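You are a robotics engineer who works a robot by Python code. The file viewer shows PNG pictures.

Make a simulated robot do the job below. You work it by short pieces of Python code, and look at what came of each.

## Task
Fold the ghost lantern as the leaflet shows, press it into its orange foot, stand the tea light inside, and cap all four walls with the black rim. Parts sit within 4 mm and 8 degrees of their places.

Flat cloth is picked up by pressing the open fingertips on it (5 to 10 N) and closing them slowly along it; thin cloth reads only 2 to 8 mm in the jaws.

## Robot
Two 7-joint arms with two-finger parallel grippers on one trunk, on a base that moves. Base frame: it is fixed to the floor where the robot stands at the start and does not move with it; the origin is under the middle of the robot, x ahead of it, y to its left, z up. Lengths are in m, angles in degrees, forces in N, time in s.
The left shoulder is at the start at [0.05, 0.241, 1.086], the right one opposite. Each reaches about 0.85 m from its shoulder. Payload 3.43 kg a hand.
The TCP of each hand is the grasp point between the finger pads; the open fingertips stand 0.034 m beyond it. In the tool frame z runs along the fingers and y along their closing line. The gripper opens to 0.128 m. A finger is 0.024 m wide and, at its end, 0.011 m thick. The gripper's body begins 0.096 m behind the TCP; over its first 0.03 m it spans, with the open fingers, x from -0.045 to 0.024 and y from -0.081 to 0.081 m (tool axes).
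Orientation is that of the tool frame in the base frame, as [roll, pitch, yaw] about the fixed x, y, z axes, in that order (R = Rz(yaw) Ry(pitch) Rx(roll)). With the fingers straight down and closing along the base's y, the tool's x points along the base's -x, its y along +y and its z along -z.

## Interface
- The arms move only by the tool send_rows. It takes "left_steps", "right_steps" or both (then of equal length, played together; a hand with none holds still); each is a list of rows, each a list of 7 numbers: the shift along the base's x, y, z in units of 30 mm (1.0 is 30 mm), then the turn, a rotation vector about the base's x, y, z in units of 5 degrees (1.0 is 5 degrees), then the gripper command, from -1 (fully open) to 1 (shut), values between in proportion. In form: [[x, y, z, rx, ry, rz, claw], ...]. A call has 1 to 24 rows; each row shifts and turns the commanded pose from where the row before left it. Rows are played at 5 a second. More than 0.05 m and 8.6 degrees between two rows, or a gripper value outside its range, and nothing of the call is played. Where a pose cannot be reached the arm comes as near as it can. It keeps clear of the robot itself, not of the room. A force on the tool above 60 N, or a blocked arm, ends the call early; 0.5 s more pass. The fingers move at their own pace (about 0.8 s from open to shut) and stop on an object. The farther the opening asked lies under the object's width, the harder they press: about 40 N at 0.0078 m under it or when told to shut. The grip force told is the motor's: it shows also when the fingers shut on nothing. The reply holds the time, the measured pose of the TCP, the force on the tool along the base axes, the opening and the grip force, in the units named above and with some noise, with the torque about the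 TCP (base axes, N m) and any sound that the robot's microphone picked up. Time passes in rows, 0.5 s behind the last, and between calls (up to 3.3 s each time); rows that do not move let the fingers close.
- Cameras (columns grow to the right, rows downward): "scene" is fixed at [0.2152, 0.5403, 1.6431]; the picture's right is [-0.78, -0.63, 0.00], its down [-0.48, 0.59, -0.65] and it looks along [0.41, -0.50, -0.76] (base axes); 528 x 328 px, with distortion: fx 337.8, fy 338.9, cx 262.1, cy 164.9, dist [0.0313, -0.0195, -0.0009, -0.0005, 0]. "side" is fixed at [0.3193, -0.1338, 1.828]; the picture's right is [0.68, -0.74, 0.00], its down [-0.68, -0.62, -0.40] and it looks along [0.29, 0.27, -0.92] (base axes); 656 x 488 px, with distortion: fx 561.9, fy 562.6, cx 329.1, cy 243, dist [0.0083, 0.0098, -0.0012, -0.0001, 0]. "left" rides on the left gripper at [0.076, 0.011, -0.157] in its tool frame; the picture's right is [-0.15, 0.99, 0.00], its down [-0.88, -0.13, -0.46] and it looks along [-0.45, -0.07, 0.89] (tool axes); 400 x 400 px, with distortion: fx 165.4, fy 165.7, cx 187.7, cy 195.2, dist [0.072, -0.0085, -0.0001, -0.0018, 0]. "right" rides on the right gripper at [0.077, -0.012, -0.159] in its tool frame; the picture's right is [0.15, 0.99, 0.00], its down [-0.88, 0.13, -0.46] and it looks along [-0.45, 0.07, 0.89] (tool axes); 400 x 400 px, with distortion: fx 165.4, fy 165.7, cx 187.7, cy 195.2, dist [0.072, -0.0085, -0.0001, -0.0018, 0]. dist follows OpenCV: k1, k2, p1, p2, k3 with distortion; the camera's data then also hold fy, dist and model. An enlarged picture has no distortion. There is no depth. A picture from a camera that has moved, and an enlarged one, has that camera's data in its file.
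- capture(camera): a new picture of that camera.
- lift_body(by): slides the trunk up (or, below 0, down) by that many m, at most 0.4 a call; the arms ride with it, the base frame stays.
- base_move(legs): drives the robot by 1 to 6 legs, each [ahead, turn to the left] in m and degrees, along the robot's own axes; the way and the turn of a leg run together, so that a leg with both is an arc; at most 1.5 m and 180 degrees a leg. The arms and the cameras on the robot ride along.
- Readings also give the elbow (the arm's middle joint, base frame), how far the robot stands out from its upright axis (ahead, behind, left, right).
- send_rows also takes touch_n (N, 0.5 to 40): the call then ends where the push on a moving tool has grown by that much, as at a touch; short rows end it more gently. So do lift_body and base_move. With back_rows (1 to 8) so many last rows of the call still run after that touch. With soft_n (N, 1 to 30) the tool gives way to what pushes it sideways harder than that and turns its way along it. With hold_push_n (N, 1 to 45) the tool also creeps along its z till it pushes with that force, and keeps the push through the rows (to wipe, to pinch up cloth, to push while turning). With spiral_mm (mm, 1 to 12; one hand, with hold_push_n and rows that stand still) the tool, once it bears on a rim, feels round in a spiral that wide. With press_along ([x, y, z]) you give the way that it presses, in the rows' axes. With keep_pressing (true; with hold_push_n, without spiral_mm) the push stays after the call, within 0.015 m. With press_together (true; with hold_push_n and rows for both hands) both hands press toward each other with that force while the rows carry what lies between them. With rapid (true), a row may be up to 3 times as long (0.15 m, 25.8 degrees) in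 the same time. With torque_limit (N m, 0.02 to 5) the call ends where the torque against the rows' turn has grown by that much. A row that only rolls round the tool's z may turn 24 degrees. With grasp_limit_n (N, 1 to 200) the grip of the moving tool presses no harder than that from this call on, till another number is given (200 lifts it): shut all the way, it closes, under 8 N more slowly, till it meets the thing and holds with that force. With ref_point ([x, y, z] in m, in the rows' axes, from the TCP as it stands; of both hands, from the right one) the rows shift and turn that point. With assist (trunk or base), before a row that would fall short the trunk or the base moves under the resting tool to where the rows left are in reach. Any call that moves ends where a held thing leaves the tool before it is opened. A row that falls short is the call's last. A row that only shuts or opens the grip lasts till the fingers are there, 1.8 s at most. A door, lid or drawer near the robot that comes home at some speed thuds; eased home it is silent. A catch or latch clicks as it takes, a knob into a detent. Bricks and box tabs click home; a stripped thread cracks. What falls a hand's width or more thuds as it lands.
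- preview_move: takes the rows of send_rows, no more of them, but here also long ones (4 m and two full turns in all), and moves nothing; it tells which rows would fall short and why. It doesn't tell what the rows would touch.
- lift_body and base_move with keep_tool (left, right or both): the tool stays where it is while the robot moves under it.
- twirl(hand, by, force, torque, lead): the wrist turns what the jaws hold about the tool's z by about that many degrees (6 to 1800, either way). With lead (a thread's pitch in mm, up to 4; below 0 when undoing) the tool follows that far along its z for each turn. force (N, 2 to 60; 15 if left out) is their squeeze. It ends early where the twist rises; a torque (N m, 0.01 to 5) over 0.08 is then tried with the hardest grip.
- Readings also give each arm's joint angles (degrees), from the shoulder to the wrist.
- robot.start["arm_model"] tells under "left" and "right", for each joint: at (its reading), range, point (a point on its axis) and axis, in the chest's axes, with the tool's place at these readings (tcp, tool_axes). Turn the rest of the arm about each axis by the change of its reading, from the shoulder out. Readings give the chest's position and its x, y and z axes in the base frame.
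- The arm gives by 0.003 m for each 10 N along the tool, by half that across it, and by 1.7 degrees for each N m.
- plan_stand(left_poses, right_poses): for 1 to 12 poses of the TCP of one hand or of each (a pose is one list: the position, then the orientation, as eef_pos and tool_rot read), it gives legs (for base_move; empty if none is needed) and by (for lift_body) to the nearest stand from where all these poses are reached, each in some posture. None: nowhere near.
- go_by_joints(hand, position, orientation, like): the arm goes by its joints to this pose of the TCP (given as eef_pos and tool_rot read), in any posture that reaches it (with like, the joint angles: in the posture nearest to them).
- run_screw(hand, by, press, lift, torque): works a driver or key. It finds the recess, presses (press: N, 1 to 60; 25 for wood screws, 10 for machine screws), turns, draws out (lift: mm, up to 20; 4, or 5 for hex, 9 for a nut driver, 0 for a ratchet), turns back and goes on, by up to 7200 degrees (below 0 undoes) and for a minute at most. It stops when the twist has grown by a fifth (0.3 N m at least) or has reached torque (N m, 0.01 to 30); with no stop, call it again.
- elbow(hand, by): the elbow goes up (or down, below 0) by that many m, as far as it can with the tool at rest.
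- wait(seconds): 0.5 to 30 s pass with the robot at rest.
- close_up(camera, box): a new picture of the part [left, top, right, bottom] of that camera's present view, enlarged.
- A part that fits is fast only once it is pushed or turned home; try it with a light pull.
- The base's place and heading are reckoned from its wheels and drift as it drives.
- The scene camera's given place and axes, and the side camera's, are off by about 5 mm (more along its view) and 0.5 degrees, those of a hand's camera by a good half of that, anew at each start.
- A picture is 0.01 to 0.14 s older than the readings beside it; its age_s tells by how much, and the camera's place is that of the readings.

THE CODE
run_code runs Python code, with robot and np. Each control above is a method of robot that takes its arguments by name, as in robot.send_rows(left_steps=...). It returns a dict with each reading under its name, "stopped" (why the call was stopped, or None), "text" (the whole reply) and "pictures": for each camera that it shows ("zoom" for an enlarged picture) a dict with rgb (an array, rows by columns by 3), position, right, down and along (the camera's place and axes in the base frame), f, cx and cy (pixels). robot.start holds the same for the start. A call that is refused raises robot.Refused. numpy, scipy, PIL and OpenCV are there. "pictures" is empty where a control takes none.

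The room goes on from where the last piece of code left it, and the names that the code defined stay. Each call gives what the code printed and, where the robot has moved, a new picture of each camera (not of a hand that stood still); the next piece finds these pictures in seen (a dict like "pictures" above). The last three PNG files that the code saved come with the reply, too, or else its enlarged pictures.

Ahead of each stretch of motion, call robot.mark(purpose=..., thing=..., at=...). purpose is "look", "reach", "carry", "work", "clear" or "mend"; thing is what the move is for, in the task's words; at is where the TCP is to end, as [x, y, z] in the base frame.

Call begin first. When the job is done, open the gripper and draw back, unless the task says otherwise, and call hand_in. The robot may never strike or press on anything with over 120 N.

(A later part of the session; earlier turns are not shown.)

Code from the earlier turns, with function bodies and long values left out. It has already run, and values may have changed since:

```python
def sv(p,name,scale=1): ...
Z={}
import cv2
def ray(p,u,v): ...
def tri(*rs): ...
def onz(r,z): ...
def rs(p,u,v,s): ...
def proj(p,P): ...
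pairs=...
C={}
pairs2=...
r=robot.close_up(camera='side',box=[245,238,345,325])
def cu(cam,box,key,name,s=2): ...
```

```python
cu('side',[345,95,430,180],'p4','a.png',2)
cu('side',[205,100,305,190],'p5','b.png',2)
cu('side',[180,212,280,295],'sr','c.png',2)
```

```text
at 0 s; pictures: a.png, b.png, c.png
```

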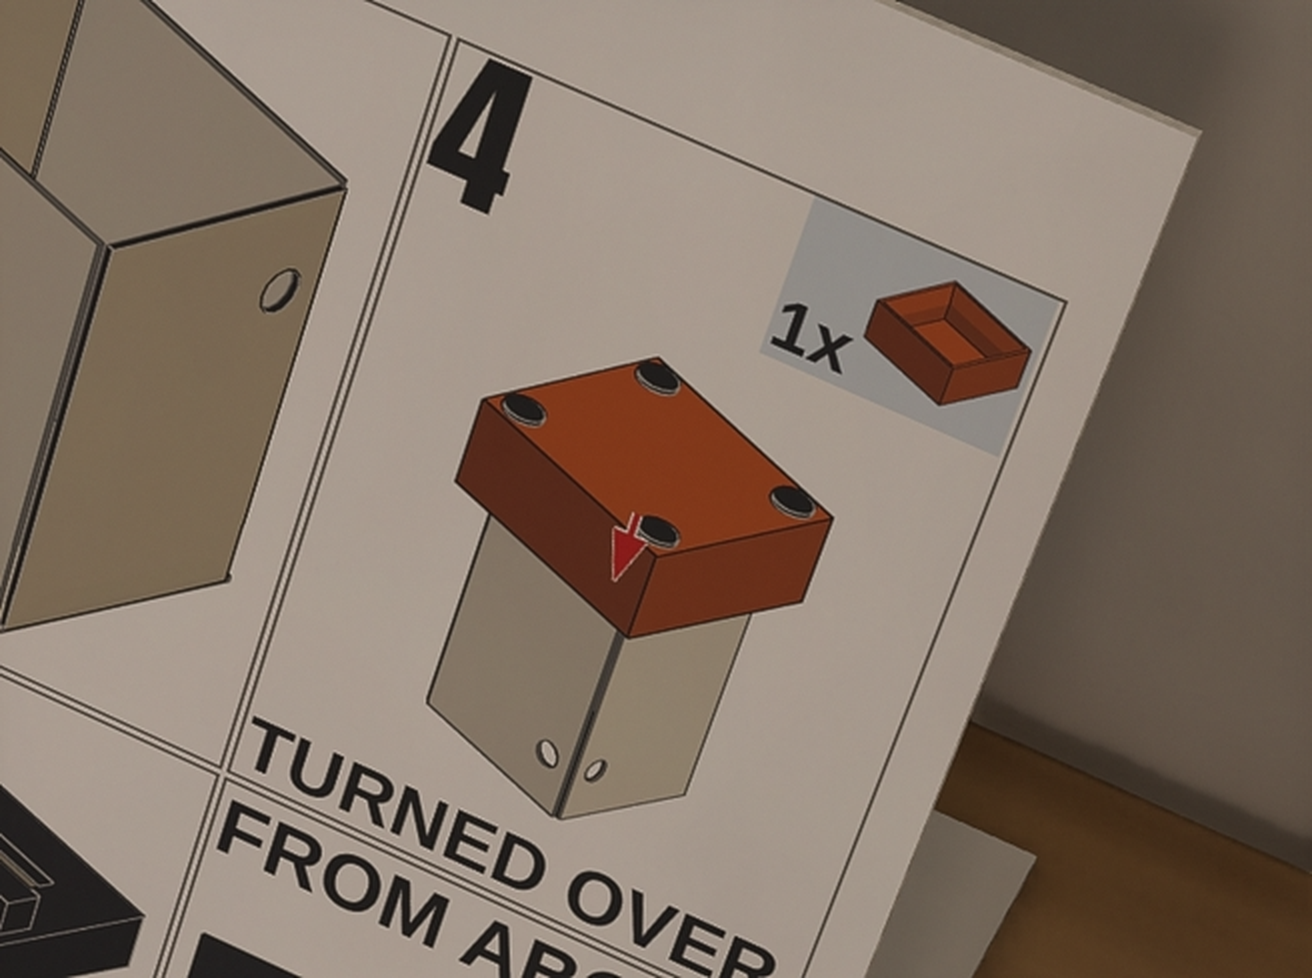

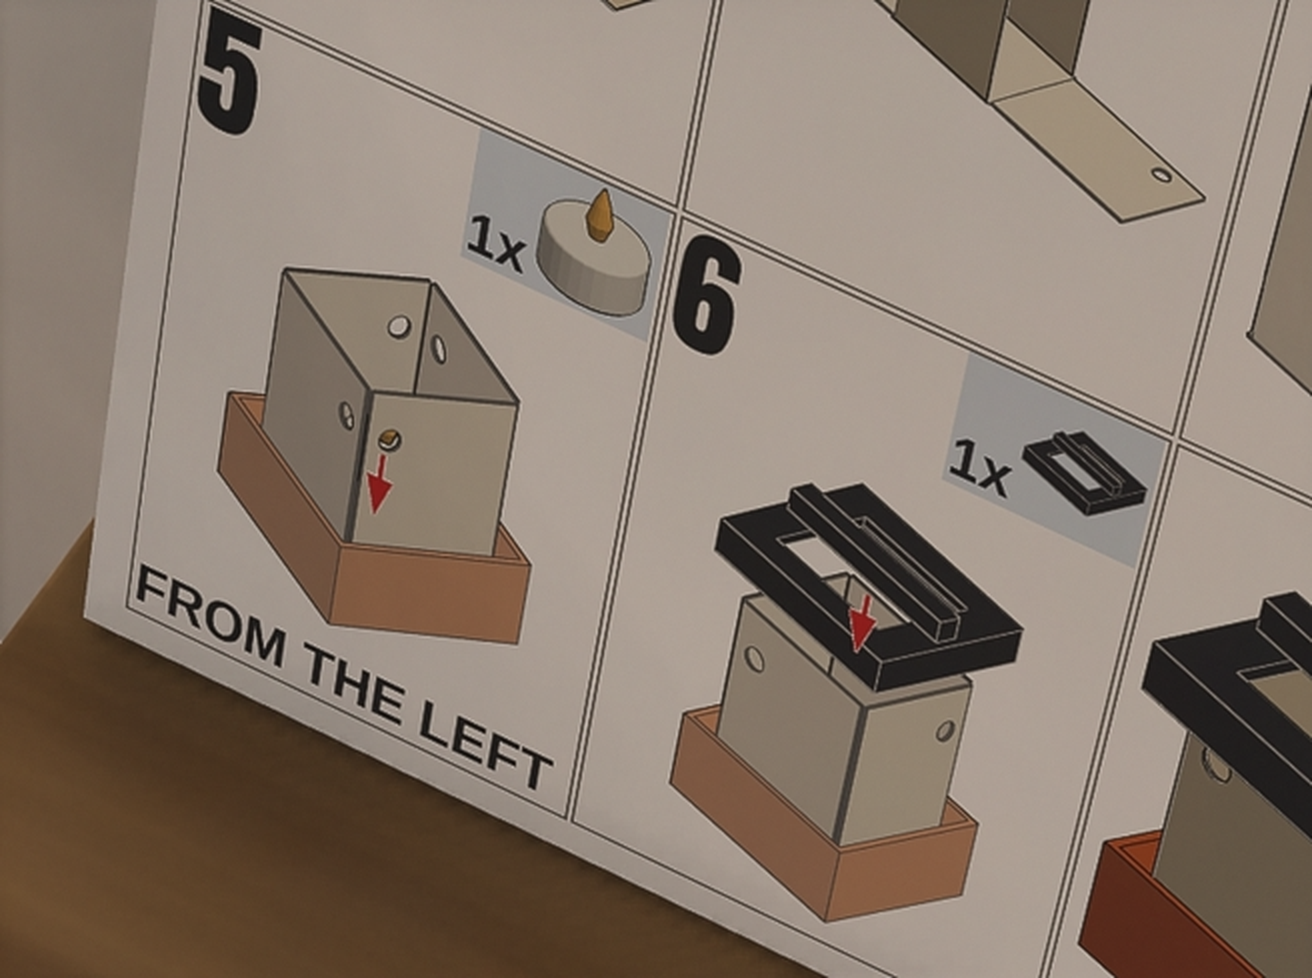

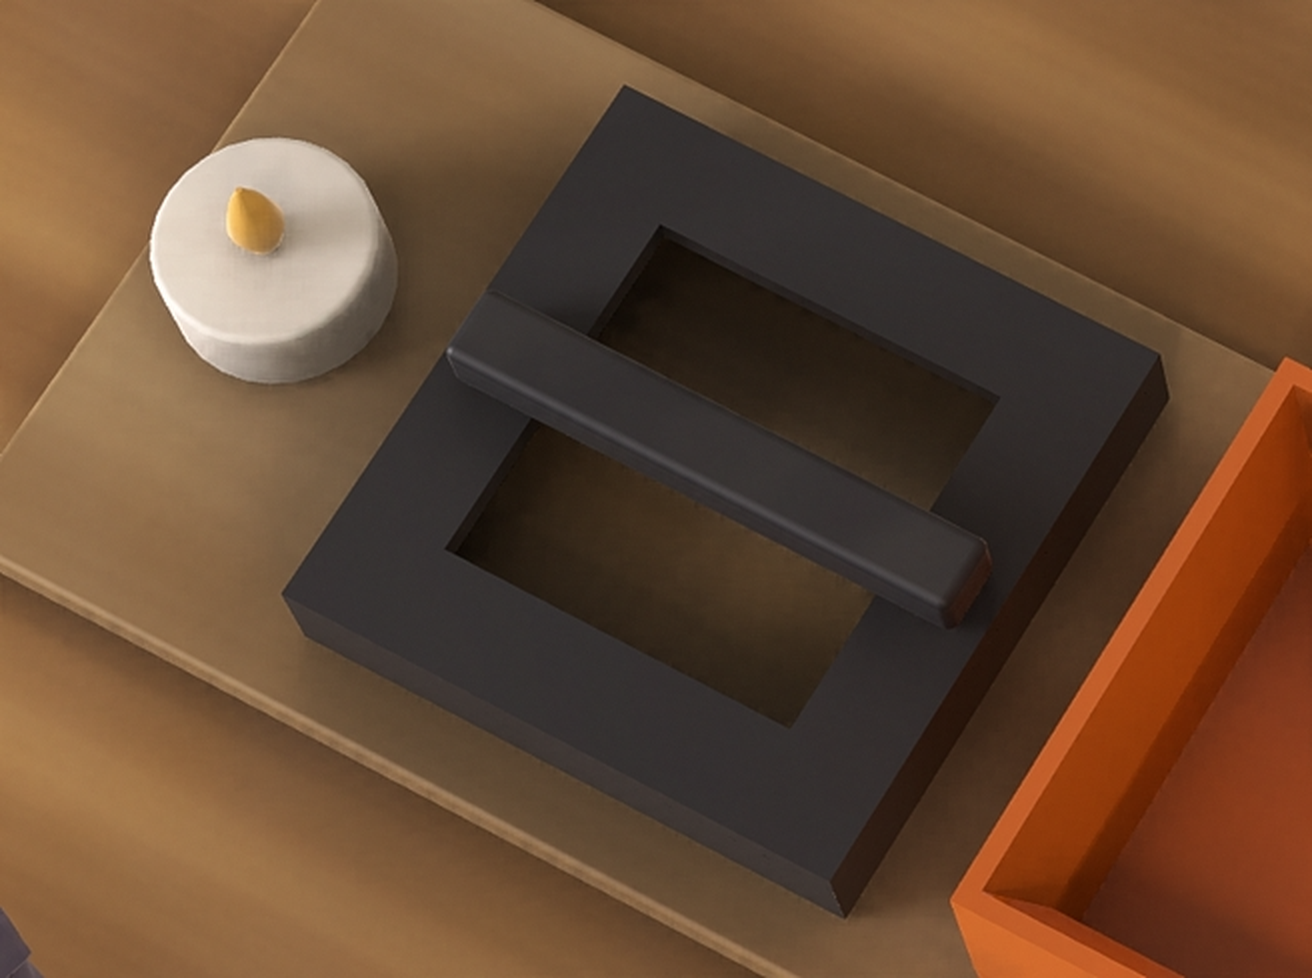

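```python
from scipy.spatial.transform import Rotation as Ro
from scipy.optimize import least_squares
CAM={'sb':'side','sc':'side','sf':'side','sr':'side','sS':'side','ca':'scene','cb':'scene','cS':'scene','l0':'left','r0':'right','r1':'right','cc':'scene'}
OBS=[]
def ob(key,s,**pts):
    for n,(u,v) in pts.items(): OBS.append((key,n,(u+.5)/s-.5,(v+.5)/s-.5))
for k,(a,b) in pairs.items(): ob('sc',1.5,**{k:a}); ob('ca',2,**{k:b})
ob('sc',1.5,S2=(414,694))
ob('cb',2,f1=(461,186),f2=(544,50),r1=(351,405),r2=(443,250),b1=(272,522),b4=(498,629),flame=(399,501),ri1=(401,394),ri2=(457,289),ri3=(565,336),ri4=(512,441),rb4=(529,503),rb1=(353,424),fb1=(466,227))
ob('sb',1.5,b1=(224,31),b4=(30,312),b3=(783,707),b2=(957,396))
ob('sf',2,f1=(526,48),f2=(1073,323),f3=(767,858),f4=(206,566),fi1=(534,76),fi2=(1043,331),fi3=(757,828),fi4=(237,557),fb3=(775,933),fb4=(238,651))
ob('sr',2,r1=(624,85),r2=(1159,353),r3=(832,879),r4=(282,594),ri1=(661,225),ri2=(1000,397),ri3=(791,728),ri4=(444,548),flame=(239,187),rb3=(845,918),rb4=(304,635),rb2=(1169,397))
ob('l0',2.5,f3=(56,594),f1=(428,711),fb4=(320,433),fi1=(414,708),fi4=(303,502),fi3=(68,596),r1=(747,558),r2=(495,645),ri1=(683,536),ri2=(520,593),ri3=(456,451),ri4=(626,391),flame=(819,435),b1=(905,505),b4=(811,204))
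ob('r0',2.5,f2=(131,700),r4=(777,374),r3=(477,401),r1=(710,607),ri4=(710,426),ri3=(525,439),ri1=(673,572),flame=(885,514),b4=(924,301),b1=(831,591),rb4=(745,351),rb3=(456,377),fb4=(386,386))
ob('r1',2.5,S2=(352,473),hS=(365,522),W1=(697,532))
GROUPS=[list(pairs.keys())+['S2'],['f1','f2','f3','f4','fi1','fi2','fi3','fi4'],['r1','r2','r3','r4','ri1','ri2','ri3','ri4'],['b1','b2','b3','b4','rb1','rb2','rb3','rb4'],['fb1','fb3','fb4']]
KNOWN={}
ZKNOWN={}
cams=['side','scene','left','right']
D={c:np.zeros(6) for c in cams}
def corr(p,cam,d=None):
    d=D[cam] if d is None else d
    R=np.array([p['right'],p['down'],p['along']]).T
    q=dict(p); q['position']=np.array(p['position'])+R@d[:3]
    R2=R@Ro.from_rotvec(d[3:]).as_matrix(); q['right'],q['down'],q['along']=R2.T
    return q
def bundle():
    global P
    names=sorted({o[1] for o in OBS}); idx={n:i for i,n in enumerate(names)}
    X0=[]
    for n in names:
        rr=[ray(corr(Z[k],CAM[k]),u,v) for k,m,u,v in OBS if m==n]
        X0.append(tri(*rr)[0] if len({tuple(np.round(r[0],2)) for r in rr})>1 else onz(rr[0],0.83))
    x0=np.concatenate([np.concatenate([D[c] for c in cams]),np.ravel(X0)])
    def res(x):
        d={c:x[6*i:6*i+6] for i,c in enumerate(cams)}; X=x[24:].reshape(-1,3); out=[]
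        pc={k:corr(Z[k],CAM[k],d[CAM[k]]) for k in {o[0] for o in OBS}}
        for k,n,u,v in OBS:
            sig=0.0005 if CAM[k] in('side','scene') else 0.002
            out+=list((proj(pc[k],X[idx[n]])-[u,v])/Z[k]['f']/sig)
        for c in cams:
            s=1 if c in('side','scene') else .6
            out+=list(d[c][:3]/(np.array([.004,.004,.007])*s))+list(d[c][3:]/(np.radians(.4)*s))
        for g in GROUPS:
            z=np.array([X[idx[n],2] for n in g if n in idx]); out+=list((z-z.mean())/0.0002)
        for n,(p,s) in KNOWN.items(): out+=list((X[idx[n]]-p)/s)
        for n,(p,s) in ZKNOWN.items(): out.append((X[idx[n],2]-p)/s)
        return np.array(out)
    r=least_squares(res,x0,loss='soft_l1',f_scale=2,x_scale=0.001)
    for i,c in enumerate(cams): D[c]=r.x[6*i:6*i+6]; print(c,D[c][:3],np.degrees(D[c][3:]))
    P={n:r.x[24:].reshape(-1,3)[idx[n]] for n in names}
    e=res(r.x)[:2*len(OBS)].reshape(-1,2); print('rms',np.sqrt((e**2).mean()),[(o[0],o[1],e[i].round(1)) for i,o in enumerate(OBS) if np.abs(e[i]).max()>2.5])
bundle()
for n in P: print(n,P[n])
def sq(pts):
    pts=np.array(pts); c=pts.mean(0); e=np.roll(pts,-1,0)-pts
    return c,np.linalg.norm(e,axis=1),np.degrees(np.arctan2(e[:,1],e[:,0]))%90
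for g in ['f','fi','r','ri','b']: print(g,*sq([P[g+str(i)] for i in (1,2,3,4)]))
print(*sq([P[n] for n in ['cNW','cNE','cSE','cSW']]))
for a,b in [('N1','N2'),('E1','E2'),('S1','S2'),('W1','W2'),('N1','S2'),('N2','S1'),('E1','W2'),('E2','W1')]:
    v=P[a]-P[b]; print(a,b,np.linalg.norm(v),np.degrees(np.arctan2(v[1],v[0])))
```

```text
side [0.0017 0.0001 0.0041] [ 0.0371  0.3614 -0.0554]
scene [-0.0013  0.0008 -0.004 ] [ 0.13   -0.3317  0.1853]
left [-0.0011 -0.0011 -0.0079] [ 0.0382 -0.0932  0.0295]
right [0.0002 0.0008 0.0053] [-0.0289 -0.2499 -0.0677]
rms 0.5598786000183732 [('cb', 'r1', array([-0.1,  2.8]))]
E1 [ 0.9281 -0.2096  0.7971]
E2 [ 0.8701 -0.2601  0.7972]
N1 [0.8869 0.0058 0.7972]
N2 [ 0.9379 -0.0518  0.7971]
S1 [ 0.7122 -0.2503  0.7972]
S2 [ 0.6614 -0.1926  0.7971]
W1 [ 0.6714 -0.0352  0.7971]
W2 [0.7292 0.0155 0.7972]
b1 [0.5441 0.4017 0.8034]
b2 [0.6213 0.1016 0.8034]
b3 [0.497  0.0696 0.8034]
b4 [0.4194 0.3689 0.8034]
cNE [ 0.8562 -0.126   0.7971]
cNW [ 0.8027 -0.0655  0.7971]
cSE [ 0.796  -0.179   0.7971]
cSW [ 0.7427 -0.1187  0.7971]
f1 [0.5807 0.2116 0.8494]
f2 [0.6056 0.1109 0.8494]
f3 [0.5063 0.0857 0.8494]
f4 [0.4798 0.1859 0.8494]
fb1 [0.58   0.2125 0.8066]
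fb3 [0.5054 0.0851 0.8066]
fb4 [0.4797 0.1851 0.8066]
fi1 [0.5777 0.2068 0.8494]
fi2 [0.6018 0.1134 0.8494]
fi3 [0.5086 0.0901 0.8494]
fi4 [0.4841 0.1832 0.8494]
flame [0.4883 0.3616 0.8412]
hE [ 0.902  -0.1988  0.7971]
hN [ 0.9109 -0.0588  0.7972]
hS [ 0.6884 -0.1857  0.7972]
hW [ 0.6974 -0.0457  0.7972]
r1 [0.5483 0.3369 0.8226]
r2 [0.5737 0.2375 0.8225]
r3 [0.4738 0.2108 0.8225]
r4 [0.4475 0.3118 0.8225]
rb1 [0.5487 0.3381 0.8034]
rb2 [0.5742 0.2374 0.8034]
rb3 [0.4734 0.2114 0.8034]
rb4 [0.4477 0.3121 0.8035]
ri1 [0.5337 0.3147 0.8225]
ri2 [0.5509 0.2508 0.8225]
ri3 [0.4869 0.2349 0.8224]
ri4 [0.4707 0.2981 0.8226]
f [0.5431 0.1485 0.8494] [0.1038 0.1025 0.1036 0.1041] [13.9301 14.2388 14.8066 14.2989]
fi [0.5431 0.1484 0.8494] [0.0964 0.096  0.0962 0.0965] [14.4321 14.0461 14.7229 14.1581]
r [0.5108 0.2743 0.8225] [0.1026 0.1033 0.1044 0.104 ] [14.2904 14.9383 14.6375 13.9702]
ri [0.5106 0.2746 0.8225] [0.0661 0.0659 0.0653 0.0651] [15.0211 14.0121 14.3595 14.7644]
b [0.5204 0.2355 0.8034] [0.3099 0.1283 0.3092 0.129 ] [14.4102 14.4136 14.5493 14.7172]
[ 0.7994 -0.1223  0.7971] [0.0808 0.0802 0.0804 0.0802] [41.5191 41.3417 41.4635 41.6102]
N1 N2 0.07687928162378356 131.48604038175728
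E1 E2 0.07689166215261242 41.08581396265419
S1 S2 0.07691746983319096 -48.606415232371305
W1 W2 0.0768334816360818 -138.71496282592244
N1 S2 0.30040298867320564 41.33567513076199
N2 S1 0.3005270112730402 41.34299804281578
E1 W2 0.3003793091692164 -48.52779419907064
E2 W1 0.3001117666012482 -48.53864511479399
at 0 s; pictures: none, as the robot has not moved
```

```python
cu('scene',[350,70,430,160],'gR','a.png',2.5)
cu('scene',[250,215,320,290],'gL','b.png',2.5)
cu('side',[110,240,200,315],'gLs','c.png',2)
```

```text
at 0 s; pictures: a.png, b.png, c.png
```

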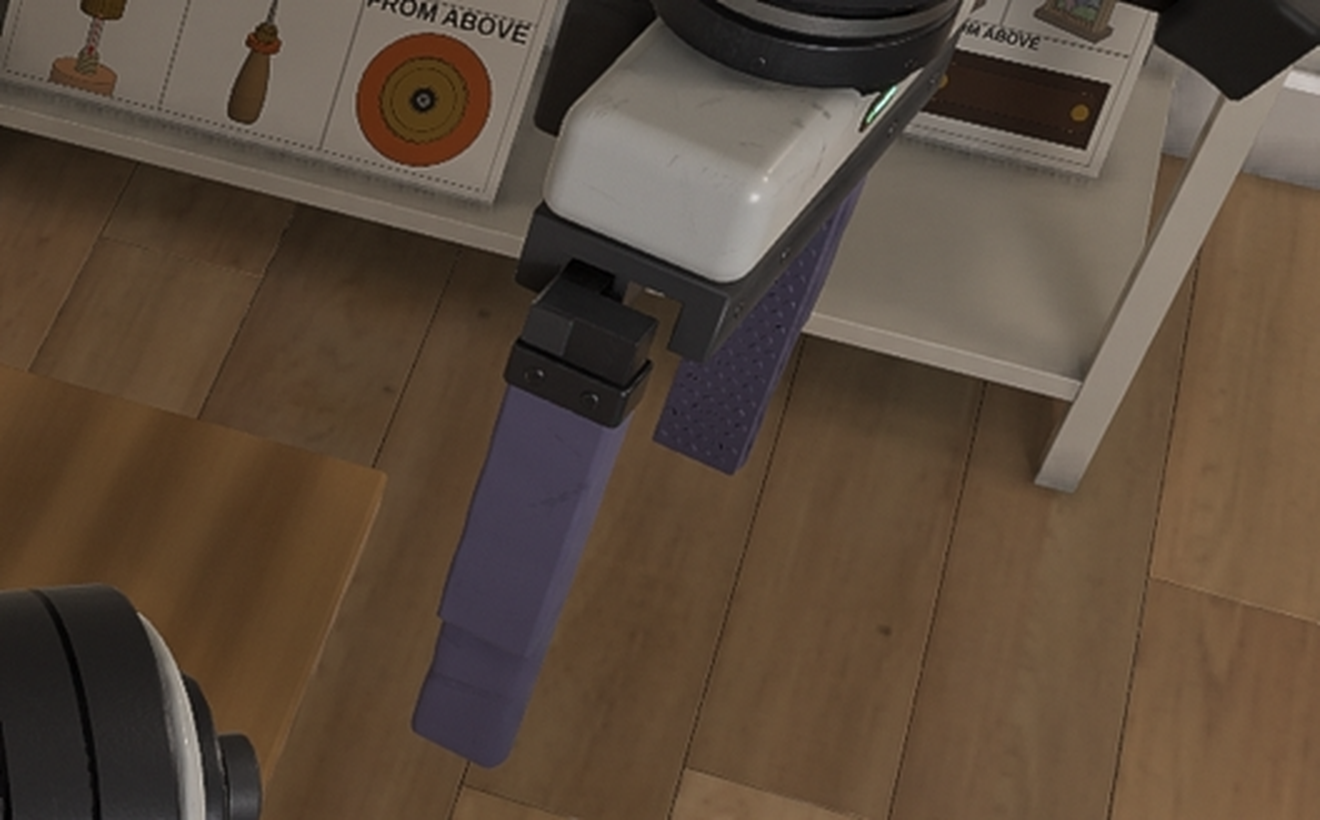

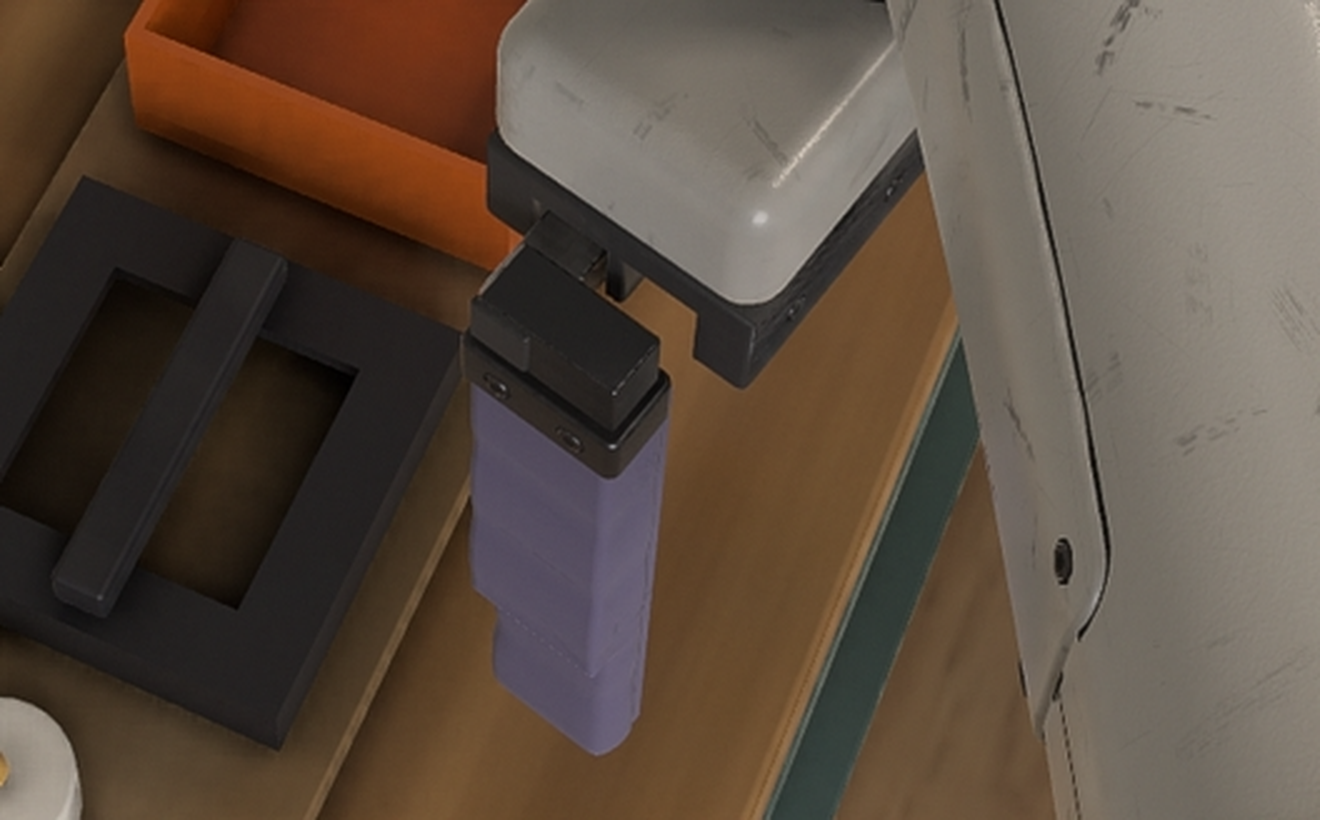

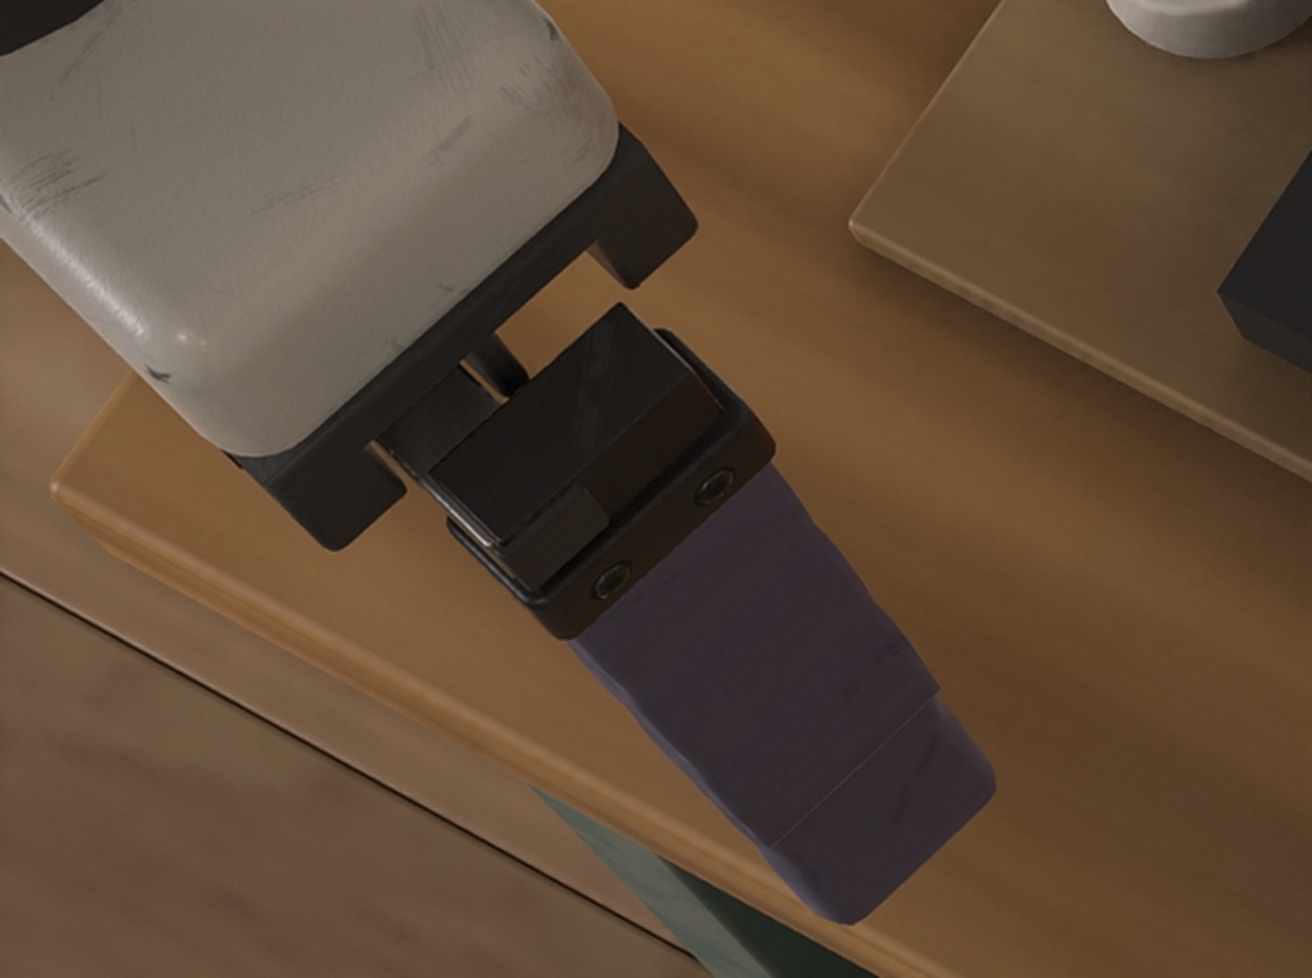

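```python
S0=robot.start
def onplane(r,n,c):
    o,d=r; n=np.array(n,float); return o+d*(c-o@n)/(d@n)
tR=np.array(S0['right_eef_pos']); tL=np.array(S0['left_eef_pos'])
for uv in [(154,250),(108,383),(625,835),(355,803)]:
    print('R+',onplane(rs(Z['r0'],*uv,2.5),[0,1,0],tR[1]+.064)-tR)
for uv in [(279,133),(42,488)]:
    print('R-',onplane(rs(Z['r1'],*uv,2.5),[0,1,0],tR[1]-.064)-tR)
for uv in [(104,307),(139,428),(0,692),(0,420)]:
    print('L-',onplane(rs(Z['l0'],*uv,2.5),[0,1,0],tL[1]-.064)-tL)
for uv in [(891,199),(891,331),(1000,478)]:
    print('L+',onplane(rs(Z['l0'],*uv,2.5),[0,1,0],tL[1]+.064)-tL)
for uv in [(653,438),(733,474)]:
    print('scene R-',onplane(rs(Z['gR'],*uv,2.5),[0,1,0],tR[1]-.064)-tR,onplane(rs(corr(Z['gR'],'scene'),*uv,2.5),[0,1,0],tR[1]-.064)-tR)
ps=corr(S0['pictures']['side'],'side')
for n,uv in dict(TL=(109,277),front=(400,437),front2=(260,357),BR=(618,249),right=(541,487),leafBL=(203,156),leafBR=(381,242),leafback=(420,171)).items(): print(n,onz(ray(ps,*uv),0.797))
pc=corr(S0['pictures']['scene'],'scene')
print('leaf top',tri(ray(ps,219,15),ray(pc,53,218)),tri(ray(ps,435,106),ray(pc,175,98)))
pr=S0['pictures']['right']; pl=S0['pictures']['left']
print('wheels',tri(ray(pr,186,83),ray(pl,89,101)),tri(ray(pr,245,93),ray(pl,150,93)))
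cu('right',[120,0,360,180],'x','a.png',2)
cu('scene',[290,150,528,328],'x','b.png',2)
```

```text
R+ [-0.0157  0.064  -0.0235]
R+ [ 0.0065  0.064  -0.0246]
R+ [-0.0153  0.064   0.0875]
R+ [0.0068 0.064  0.062 ]
R- [ 0.0155 -0.064  -0.0424]
R- [ 0.017 -0.064  0.05 ]
L- [-0.0047 -0.064  -0.0476]
L- [ 0.0185 -0.064  -0.0468]
L- [ 0.0182 -0.064   0.0276]
L- [-0.0083 -0.064   0.0025]
L+ [-0.0115  0.064  -0.0269]
L+ [ 0.0101  0.064  -0.0272]
L+ [0.0097 0.064  0.0202]
scene R- [ 0.0093 -0.064  -0.0352] [ 0.0141 -0.064  -0.0372]
scene R- [-0.0139 -0.064  -0.035 ] [-0.0094 -0.064  -0.0372]
TL [0.3137 0.4271 0.797 ]
front [ 0.4677 -0.1756  0.797 ]
front2 [0.4015 0.1019 0.797 ]
BR [ 1.0332 -0.2688  0.797 ]
right [ 0.5664 -0.4002  0.797 ]
leafBL [0.6218 0.4961 0.797 ]
leafBR [0.7266 0.0875 0.797 ]
leafback [0.9068 0.1327 0.797 ]
leaf top (array([0.7627, 0.5282, 1.0651]), [0.0018, 0.0018]) (array([0.8678, 0.1228, 1.0619]), [0.0013, 0.0013])
wheels (array([ 0.1929, -0.1231,  0.4111]), [0.001, 0.001]) (array([0.1942, 0.1331, 0.4121]), [0.0036, 0.0036])
at 0 s; pictures: a.png, b.png
```

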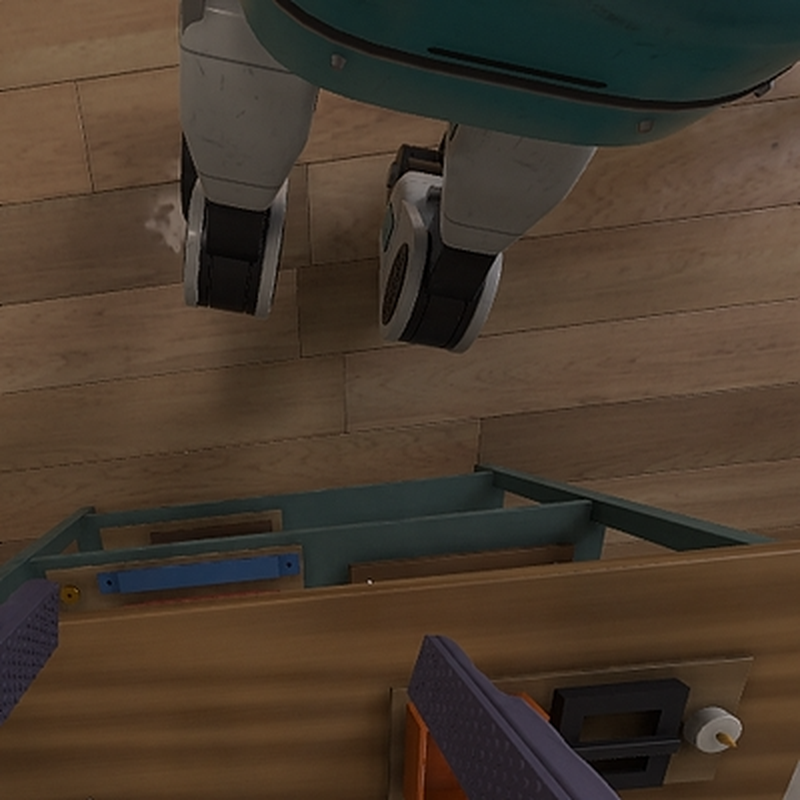

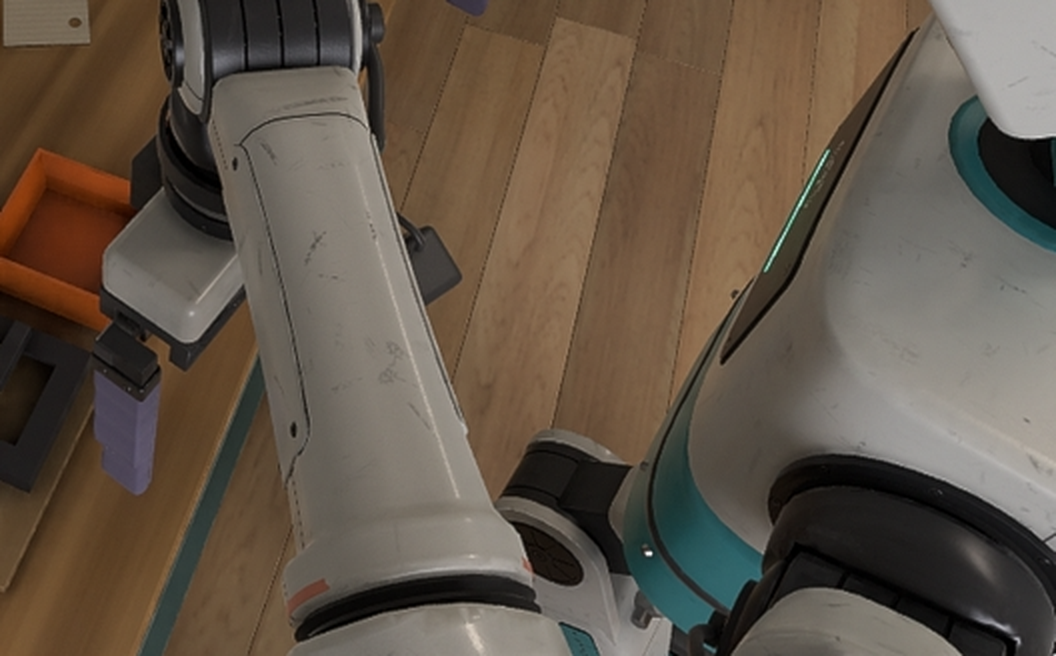

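```python
a=cu('right',[105,150,175,220],'rm','a.png',2); b=cu('right',[215,160,285,230],'rp','a.png',2)
c=cu('left',[100,160,170,230],'lm','a.png',2); d=cu('left',[215,145,285,215],'lp','a.png',2)
im=np.vstack([np.hstack([a['rgb'],b['rgb']]),np.hstack([c['rgb'],d['rgb']])])
sv({'rgb':np.clip(im*1.5,0,255)},'a.png',2)
```

```text
at 0 s; pictures: a.png
```

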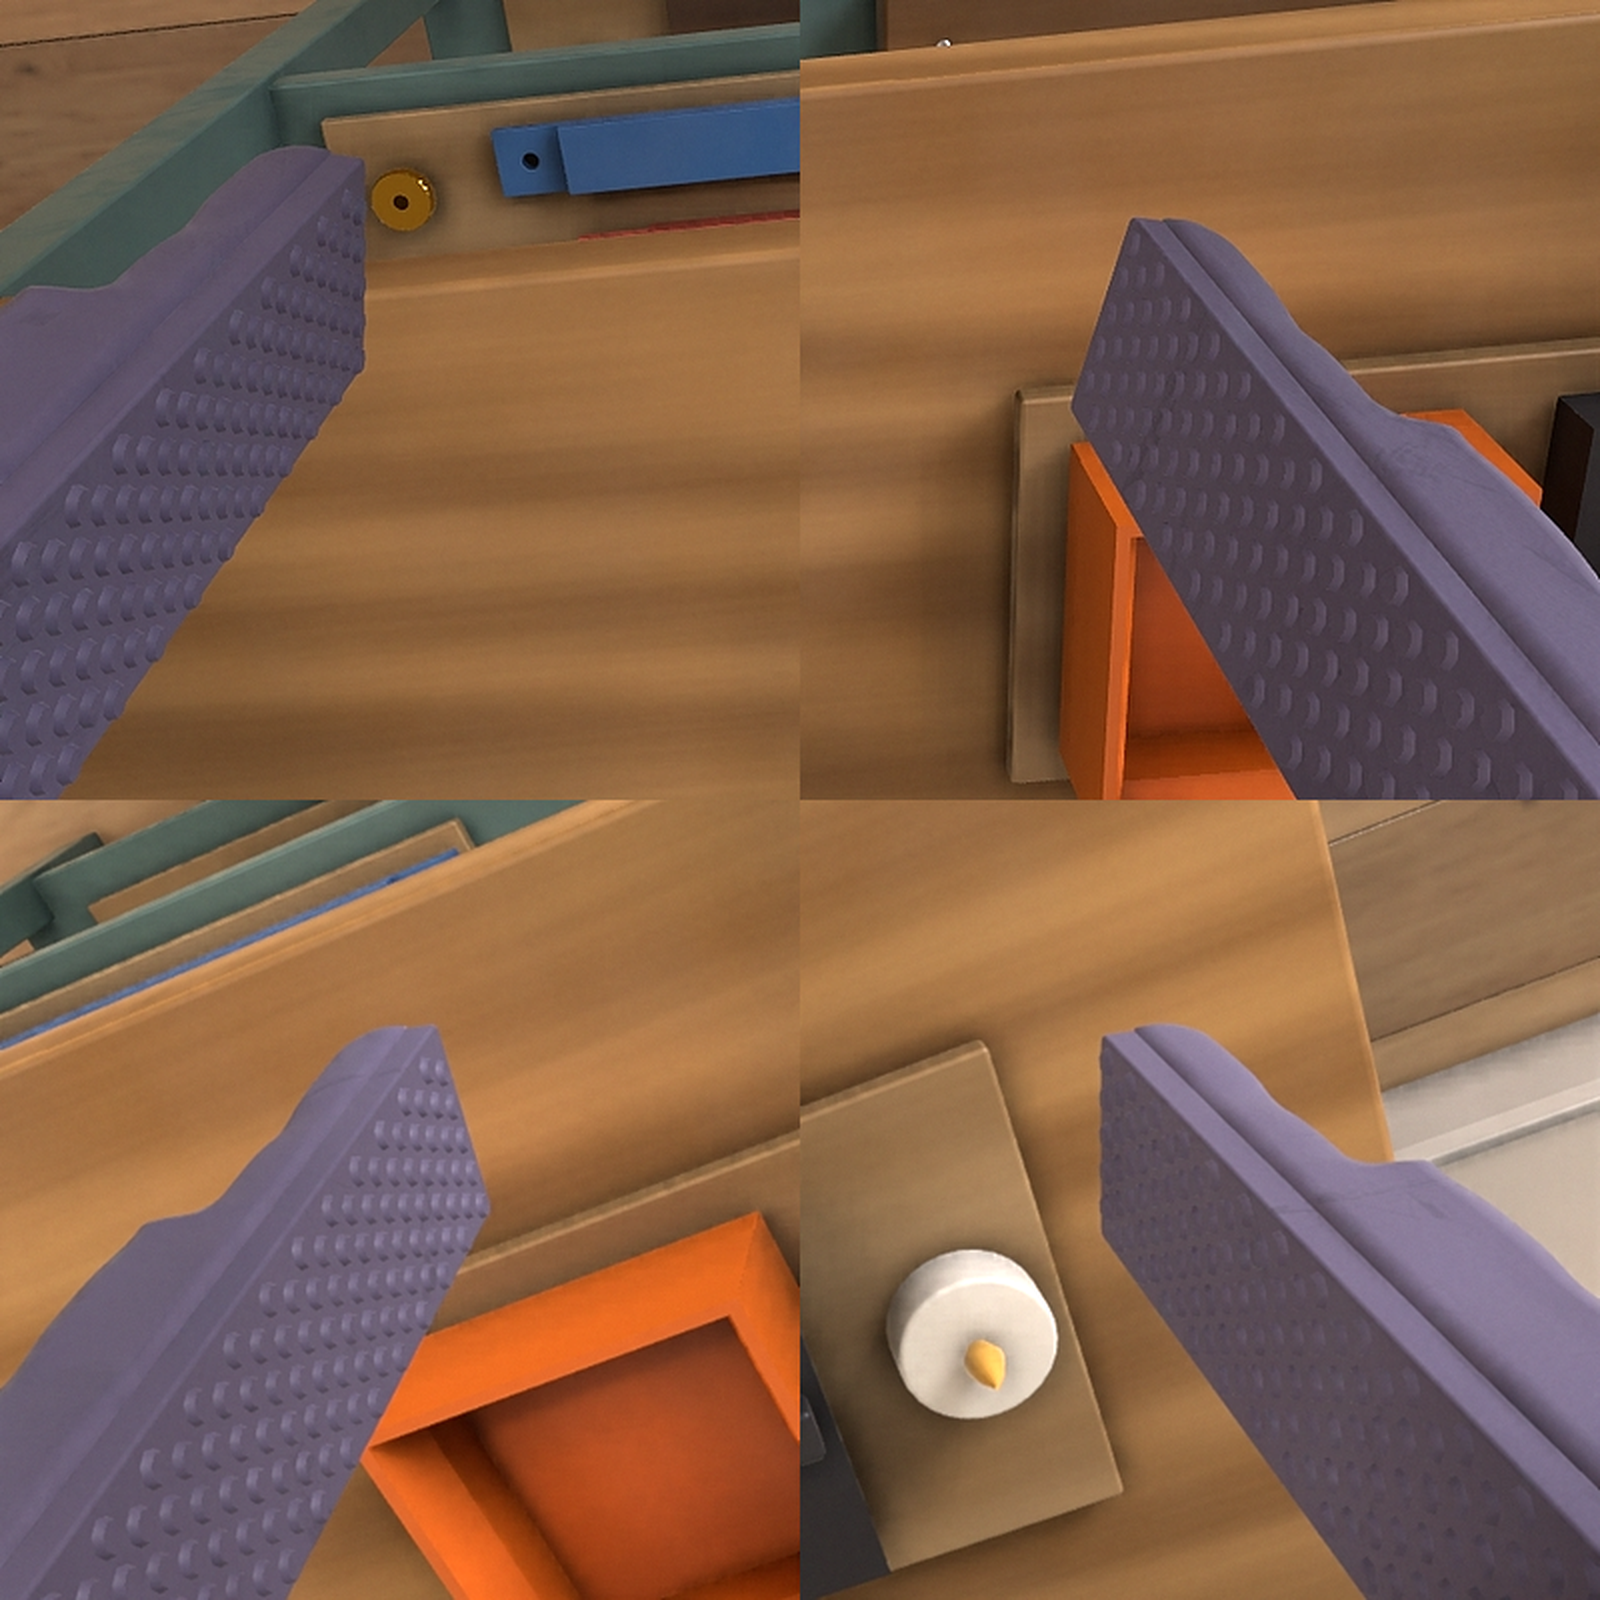

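```python
CAM.update(rm='right',rp='right',lm='left',lp='left',gR='scene',gL='scene',gLs='side')
print([Z[k]['position'] for k in ['r0','r1','rm','rp','l0','lm','lp']])
ob('rm',2,Rm1=(363,161),Rm2=(361,373)); ob('rp',2,Rp1=(332,220),Rp2=(271,408))
ob('lm',2,Lm1=(436,226),Lm2=(488,416)); ob('lp',2,Lp1=(302,236),Lp2=(302,432))
ob('gR',2.5,Rm2=(653,438),Rm1=(733,474))
ob('gL',2.5,sLa=(497,386),sLb=(569,438)); ob('gLs',2,sLc=(714,486),sLd=(612,580))
cz=np.array(S0['chest position'])
tR=np.array(S0['arm_model']['right']['tcp'])+cz; tL=np.array(S0['arm_model']['left']['tcp'])+cz
tR=(tR+S0['right_eef_pos'])/2; tL=(tL+S0['left_eef_pos'])/2
for h,t in (('R',tR),('L',tL)):
    for s,sy in (('m',-1),('p',1)):
        for i,sx in (('1',-1),('2',1)): KNOWN[h+s+i]=(t+[sx*.0115,sy*.064,-.034],0.0005)
KNOWN['sLa']=(tL+[.0075,.081,.08],np.array([.001,.001,.02]));KNOWN['sLb']=(tL+[-.0075,.081,.08],np.array([.001,.001,.02]))
KNOWN['sLc']=(tL+[.0075,-.081,.08],np.array([.001,.001,.02]));KNOWN['sLd']=(tL+[-.0075,-.081,.08],np.array([.001,.001,.02]))
GROUPS.append(['sLa','sLb','sLc','sLd'])
bundle()
for n in KNOWN: print(n,P[n]-KNOWN[n][0])
def rep():
    for g in ['f','fi','r','ri','b']: print(g,*sq([P[g+str(i)] for i in (1,2,3,4)]))
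    print(*sq([P[n] for n in ['cNW','cNE','cSE','cSW']]),P['flame'])
    for a,b in [('N1','N2'),('N1','S2'),('E1','W2')]:
        v=P[a]-P[b]; print(a,b,np.linalg.norm(v),np.degrees(np.arctan2(v[1],v[0])))
rep()
```

```text
[array([ 0.2835, -0.1045,  1.264 ]), array([ 0.2835, -0.1045,  1.264 ]), array([ 0.2835, -0.1045,  1.264 ]), array([ 0.2835, -0.1045,  1.264 ]), array([0.2745, 0.2782, 1.2261]), array([0.2745, 0.2782, 1.2261]), array([0.2745, 0.2782, 1.2261])]
side [-0.0008 -0.0008  0.0019] [-0.1281  0.5679 -0.0668]
scene [ 0.0014  0.0015 -0.0034] [ 0.257  -0.3367  0.2135]
left [-0.0034 -0.0002 -0.0064] [ 0.1645 -0.1401  0.0121]
right [-0.001  -0.0007  0.0035] [-0.0513 -0.3991 -0.044 ]
rms 0.5472772313950464 [('cb', 'r1', array([-0.1,  2.6])), ('l0', 'f3', array([-2.8, -1.6]))]
Rm1 [-0.0001  0.     -0.0001]
Rm2 [0.0003 0.0001 0.0001]
Rp1 [-0.  0. -0.]
Rp2 [-0.0001  0.     -0.0001]
Lm1 [-0.0003  0.     -0.0001]
Lm2 [ 0.0001 -0.0002  0.0002]
Lp1 [-0.      0.0002  0.    ]
Lp2 [-0.0001  0.0001 -0.    ]
sLa [-0.0002  0.      0.0059]
sLb [ 0.0018 -0.0001  0.0059]
sLc [-0.0008 -0.0002  0.0059]
sLd [ 0.0011 -0.0003  0.0059]
f [0.542  0.1459 0.8497] [0.1038 0.1025 0.1036 0.1041] [13.9574 14.0645 14.8295 14.1871]
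fi [0.542  0.1459 0.8497] [0.0964 0.096  0.0962 0.0964] [14.475  13.9242 14.7113 14.0806]
r [0.5098 0.2715 0.8228] [0.1025 0.1033 0.1042 0.1039] [14.2851 14.8476 14.6222 13.8879]
ri [0.5096 0.2718 0.8227] [0.0661 0.0659 0.0652 0.0651] [15.0211 13.95   14.3495 14.6971]
b [0.5195 0.2327 0.8035] [0.3097 0.1284 0.309  0.129 ] [14.4219 14.3335 14.526  14.6638]
[ 0.7987 -0.1256  0.7977] [0.081  0.0803 0.0806 0.0802] [41.5158 41.3198 41.4466 41.5793] [0.4873 0.3588 0.8413]
N1 N2 0.07706986524835088 131.49947503661681
N1 S2 0.300617204395647 41.30029402728126
E1 W2 0.30118774435765283 -48.53143307465264
at 0 s; pictures: none, as the robot has not moved
```

```python
AM=S0['arm_model']
def fk(h,q,full=False):
    m=AM[h]; R=np.eye(3); t=np.zeros(3); pts=[];axs=[]
    for i in range(7):
        a=np.array(m['axis'][i]); a=a/np.linalg.norm(a); p=np.array(m['point'][i])
        pts.append(R@p+t); axs.append(R@a)
        Ri=cv2.Rodrigues(a*np.radians(q[i]-m['at'][i]))[0]
        t=R@(p-Ri@p)+t; R=R@Ri
    P_=R@np.array(m['tcp'])+t; Rt=R@np.array(m['tool_axes']).T
    return (P_,Rt,np.array(pts),np.array(axs)) if full else (P_,Rt)
def ik(h,p,Rt,q0,it=40,ns=1.0):
    q=np.array(q0,float); rg=np.array(AM[h]['range']); mid=rg.mean(1); hw=(rg[:,1]-rg[:,0])/2
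    for k in range(it):
        P_,R_,pts,axs=fk(h,q,True)
        e=np.r_[p-P_,0.3*cv2.Rodrigues(Rt@R_.T)[0].ravel()]
        J=np.vstack([np.cross(axs,P_-pts).T,0.3*axs.T])
        Jp=J.T@np.linalg.inv(J@J.T+1e-4*np.eye(6))
        g=-((q-mid)/hw)**7*0.3*ns*(k<it-5)
        dq=Jp@e+(np.eye(7)-Jp@J)@g
        dq*=min(1,0.2/(np.abs(dq).max()+1e-9))
        q=np.clip(q+np.degrees(dq),rg[:,0],rg[:,1])
    P_,R_=fk(h,q); return q,np.linalg.norm(np.r_[p-P_,0.3*cv2.Rodrigues(Rt@R_.T)[0].ravel()])
def Rz(a): return Ro.from_euler('z',a,degrees=True).as_matrix()
def dirv(a): return np.array([np.cos(np.radians(a)),np.sin(np.radians(a)),0.])
UP=np.array([0,0,1.]); RD=np.diag([-1.,1,-1])
def toolR(yaw,tilt=0,out=0):
    # fingers down, turned by yaw; body leaning by tilt toward azimuth out
    return Ro.from_rotvec(np.cross(UP,dirv(out))*np.radians(tilt)).as_matrix()@Rz(yaw)@RD
U=dirv(14.4);V=dirv(104.4)
def tw(u,v,z=0): return u*U+v*V+z*UP
ZT=0.797
for h in('left','right'):
    p=np.array(AM[h]['point']); print(np.linalg.norm(p[3]-p[1]),np.linalg.norm(p[5]-p[3]))
def trace(h,stand,poses,q0,n=4,cz=1.086,verbose=True):
    q=np.array(q0,float); Rb=Rz(stand[2]); o=np.array([stand[0],stand[1],cz]); out=[]
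    for name,p,R in poses:
        p0,R0=fk(h,q); p1=Rb.T@(p-o); R1=Rb.T@R; rv=Ro.from_matrix(R1@R0.T).as_rotvec(); em=0
        for s in np.linspace(0,1,n+1)[1:]:
            q,e=ik(h,p0+(p1-p0)*s,Ro.from_rotvec(rv*s).as_matrix()@R0,q,it=15); em=max(em,e)
        if verbose: print(h,name,q.round(0),round(em,4),'elbow',fk(h,q,True)[2][3].round(2))
        out.append(q)
    return out
def foldpose(c,az,yaw,phi,tilt):
    R=toolR(yaw,tilt,az); d=dirv(az)
    tip=c+d*(.04+.11*np.cos(np.radians(phi)))+UP*.11*np.sin(np.radians(phi))
    xo=R[:,0]*np.sign(R[:,0]@d)
    return tip+xo*.012-R[:,2]*.034,R
st=tw(.14,-.17); st=(st[0],st[1],10.)
print(st)
c=tw(.58,-.24,ZT); a=57
for h,seq in (('right',[('S',a-180,a),('E',a-90,a+90)]),('right',[('S',a-180,a),('E',a-90,a-90)]),('left',[('N',a,a),('W',a+90,a-90)]),('left',[('N',a,a-180),('W',a+90,a-90)])):
    poses=[('drag',np.array([.7987,-.1256,ZT+.035]),toolR(41.4))] if h=='right' else []
    for n,az,yaw in seq:
        for phi,t in((0,0),(50,15),(105,25)): poses.append((n+str(phi),*foldpose(c,az,yaw,phi,t)))
    trace(h,st,poses,AM[h]['at']); print()
```

```text
0.3105859301385045 0.3006334312747004
0.3106633869640901 0.30066601071620985
(np.float64(0.17787892337603367), np.float64(-0.12984255318878762), 10.0)
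right drag [  91.    8.  -96.   45.  -85.   86. -172.] 0.015 elbow [ 0.36 -0.27  0.  ]
right S0 [  96.   45. -101.  129.  -91.   82. -143.] 0.0 elbow [ 0.28 -0.45  0.02]
right S50 [ 103.   51.  -91.  134.  -87.   79. -144.] 0.0 elbow [ 0.25 -0.47  0.04]
right S105 [ 102.   41.  -91.  124.  -94.   70. -142.] 0.0 elbow [ 0.29 -0.43  0.05]
right E0 [  88.   24.  -90.   70.  -90.   90. -172.] 0.5167 elbow [ 0.34 -0.35 -0.01]
right E50 [  86.   23.  -73.   63.  -84.  103. -172.] 0.5357 elbow [ 0.34 -0.34 -0.01]
right E105 [  77.   19.  -58.   74.  -83.  110. -172.] 0.4569 elbow [ 0.34 -0.33 -0.05]

right drag [  91.    8.  -96.   45.  -85.   86. -172.] 0.015 elbow [ 0.36 -0.27  0.  ]
right S0 [  96.   45. -101.  129.  -91.   82. -143.] 0.0 elbow [ 0.28 -0.45  0.02]
right S50 [ 103.   51.  -91.  134.  -87.   79. -144.] 0.0 elbow [ 0.25 -0.47  0.04]
right S105 [ 102.   41.  -91.  124.  -94.   70. -142.] 0.0 elbow [ 0.29 -0.43  0.05]
right E0 [ 93.  24. -99.  70. -85.  84. -91.] 0.0 elbow [ 0.34 -0.35  0.01]
right E50 [100.  22. -99.  63. -64.  92. -98.] 0.0 elbow [ 0.34 -0.34  0.05]
right E105 [102.  24. -99.  75. -53.  88. -88.] 0.0 elbow [ 0.34 -0.35  0.06]

left N0 [-66. 147.  58.  76. -65.  68. -81.] 0.1837 elbow [0.3 0.4 0.1]
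left N50 [-66. 147.  63.  69. -48.  78. -91.] 0.1588 elbow [0.3 0.4 0.1]
left N105 [-66. 147.  66.  77. -40.  74. -84.] 0.1598 elbow [0.3  0.39 0.1 ]
left W0 [ -66.  147.   65.  124.  -82.   66. -129.] 0.0637 elbow [0.3  0.39 0.1 ]
left W50 [ -56.  147.   68.  129.  -81.   60. -128.] 0.0214 elbow [0.28 0.39 0.15]
left W105 [ -61.  147.   72.  118.  -90.   57. -127.] 0.0743 elbow [0.29 0.39 0.12]

left N0 [ -66.  147.   80.   77.  -71.   77. -172.] 0.5574 elbow [0.3  0.39 0.11]
left N50 [ -66.  147.  100.   69.  -59.   93. -172.] 0.5494 elbow [0.3  0.39 0.11]
left N105 [ -66.  147.  105.   86.  -56.   84. -172.] 0.4606 elbow [0.29 0.39 0.11]
left W0 [ -66.  147.   65.  124.  -82.   66. -129.] 0.0637 elbow [0.3  0.39 0.1 ]
left W50 [ -56.  147.   68.  129.  -81.   60. -128.] 0.0214 elbow [0.28 0.39 0.15]
left W105 [ -61.  147.   72.  118.  -90.   57. -127.] 0.0743 elbow [0.29 0.39 0.12]
at 0 s; pictures: none, as the robot has not moved
```

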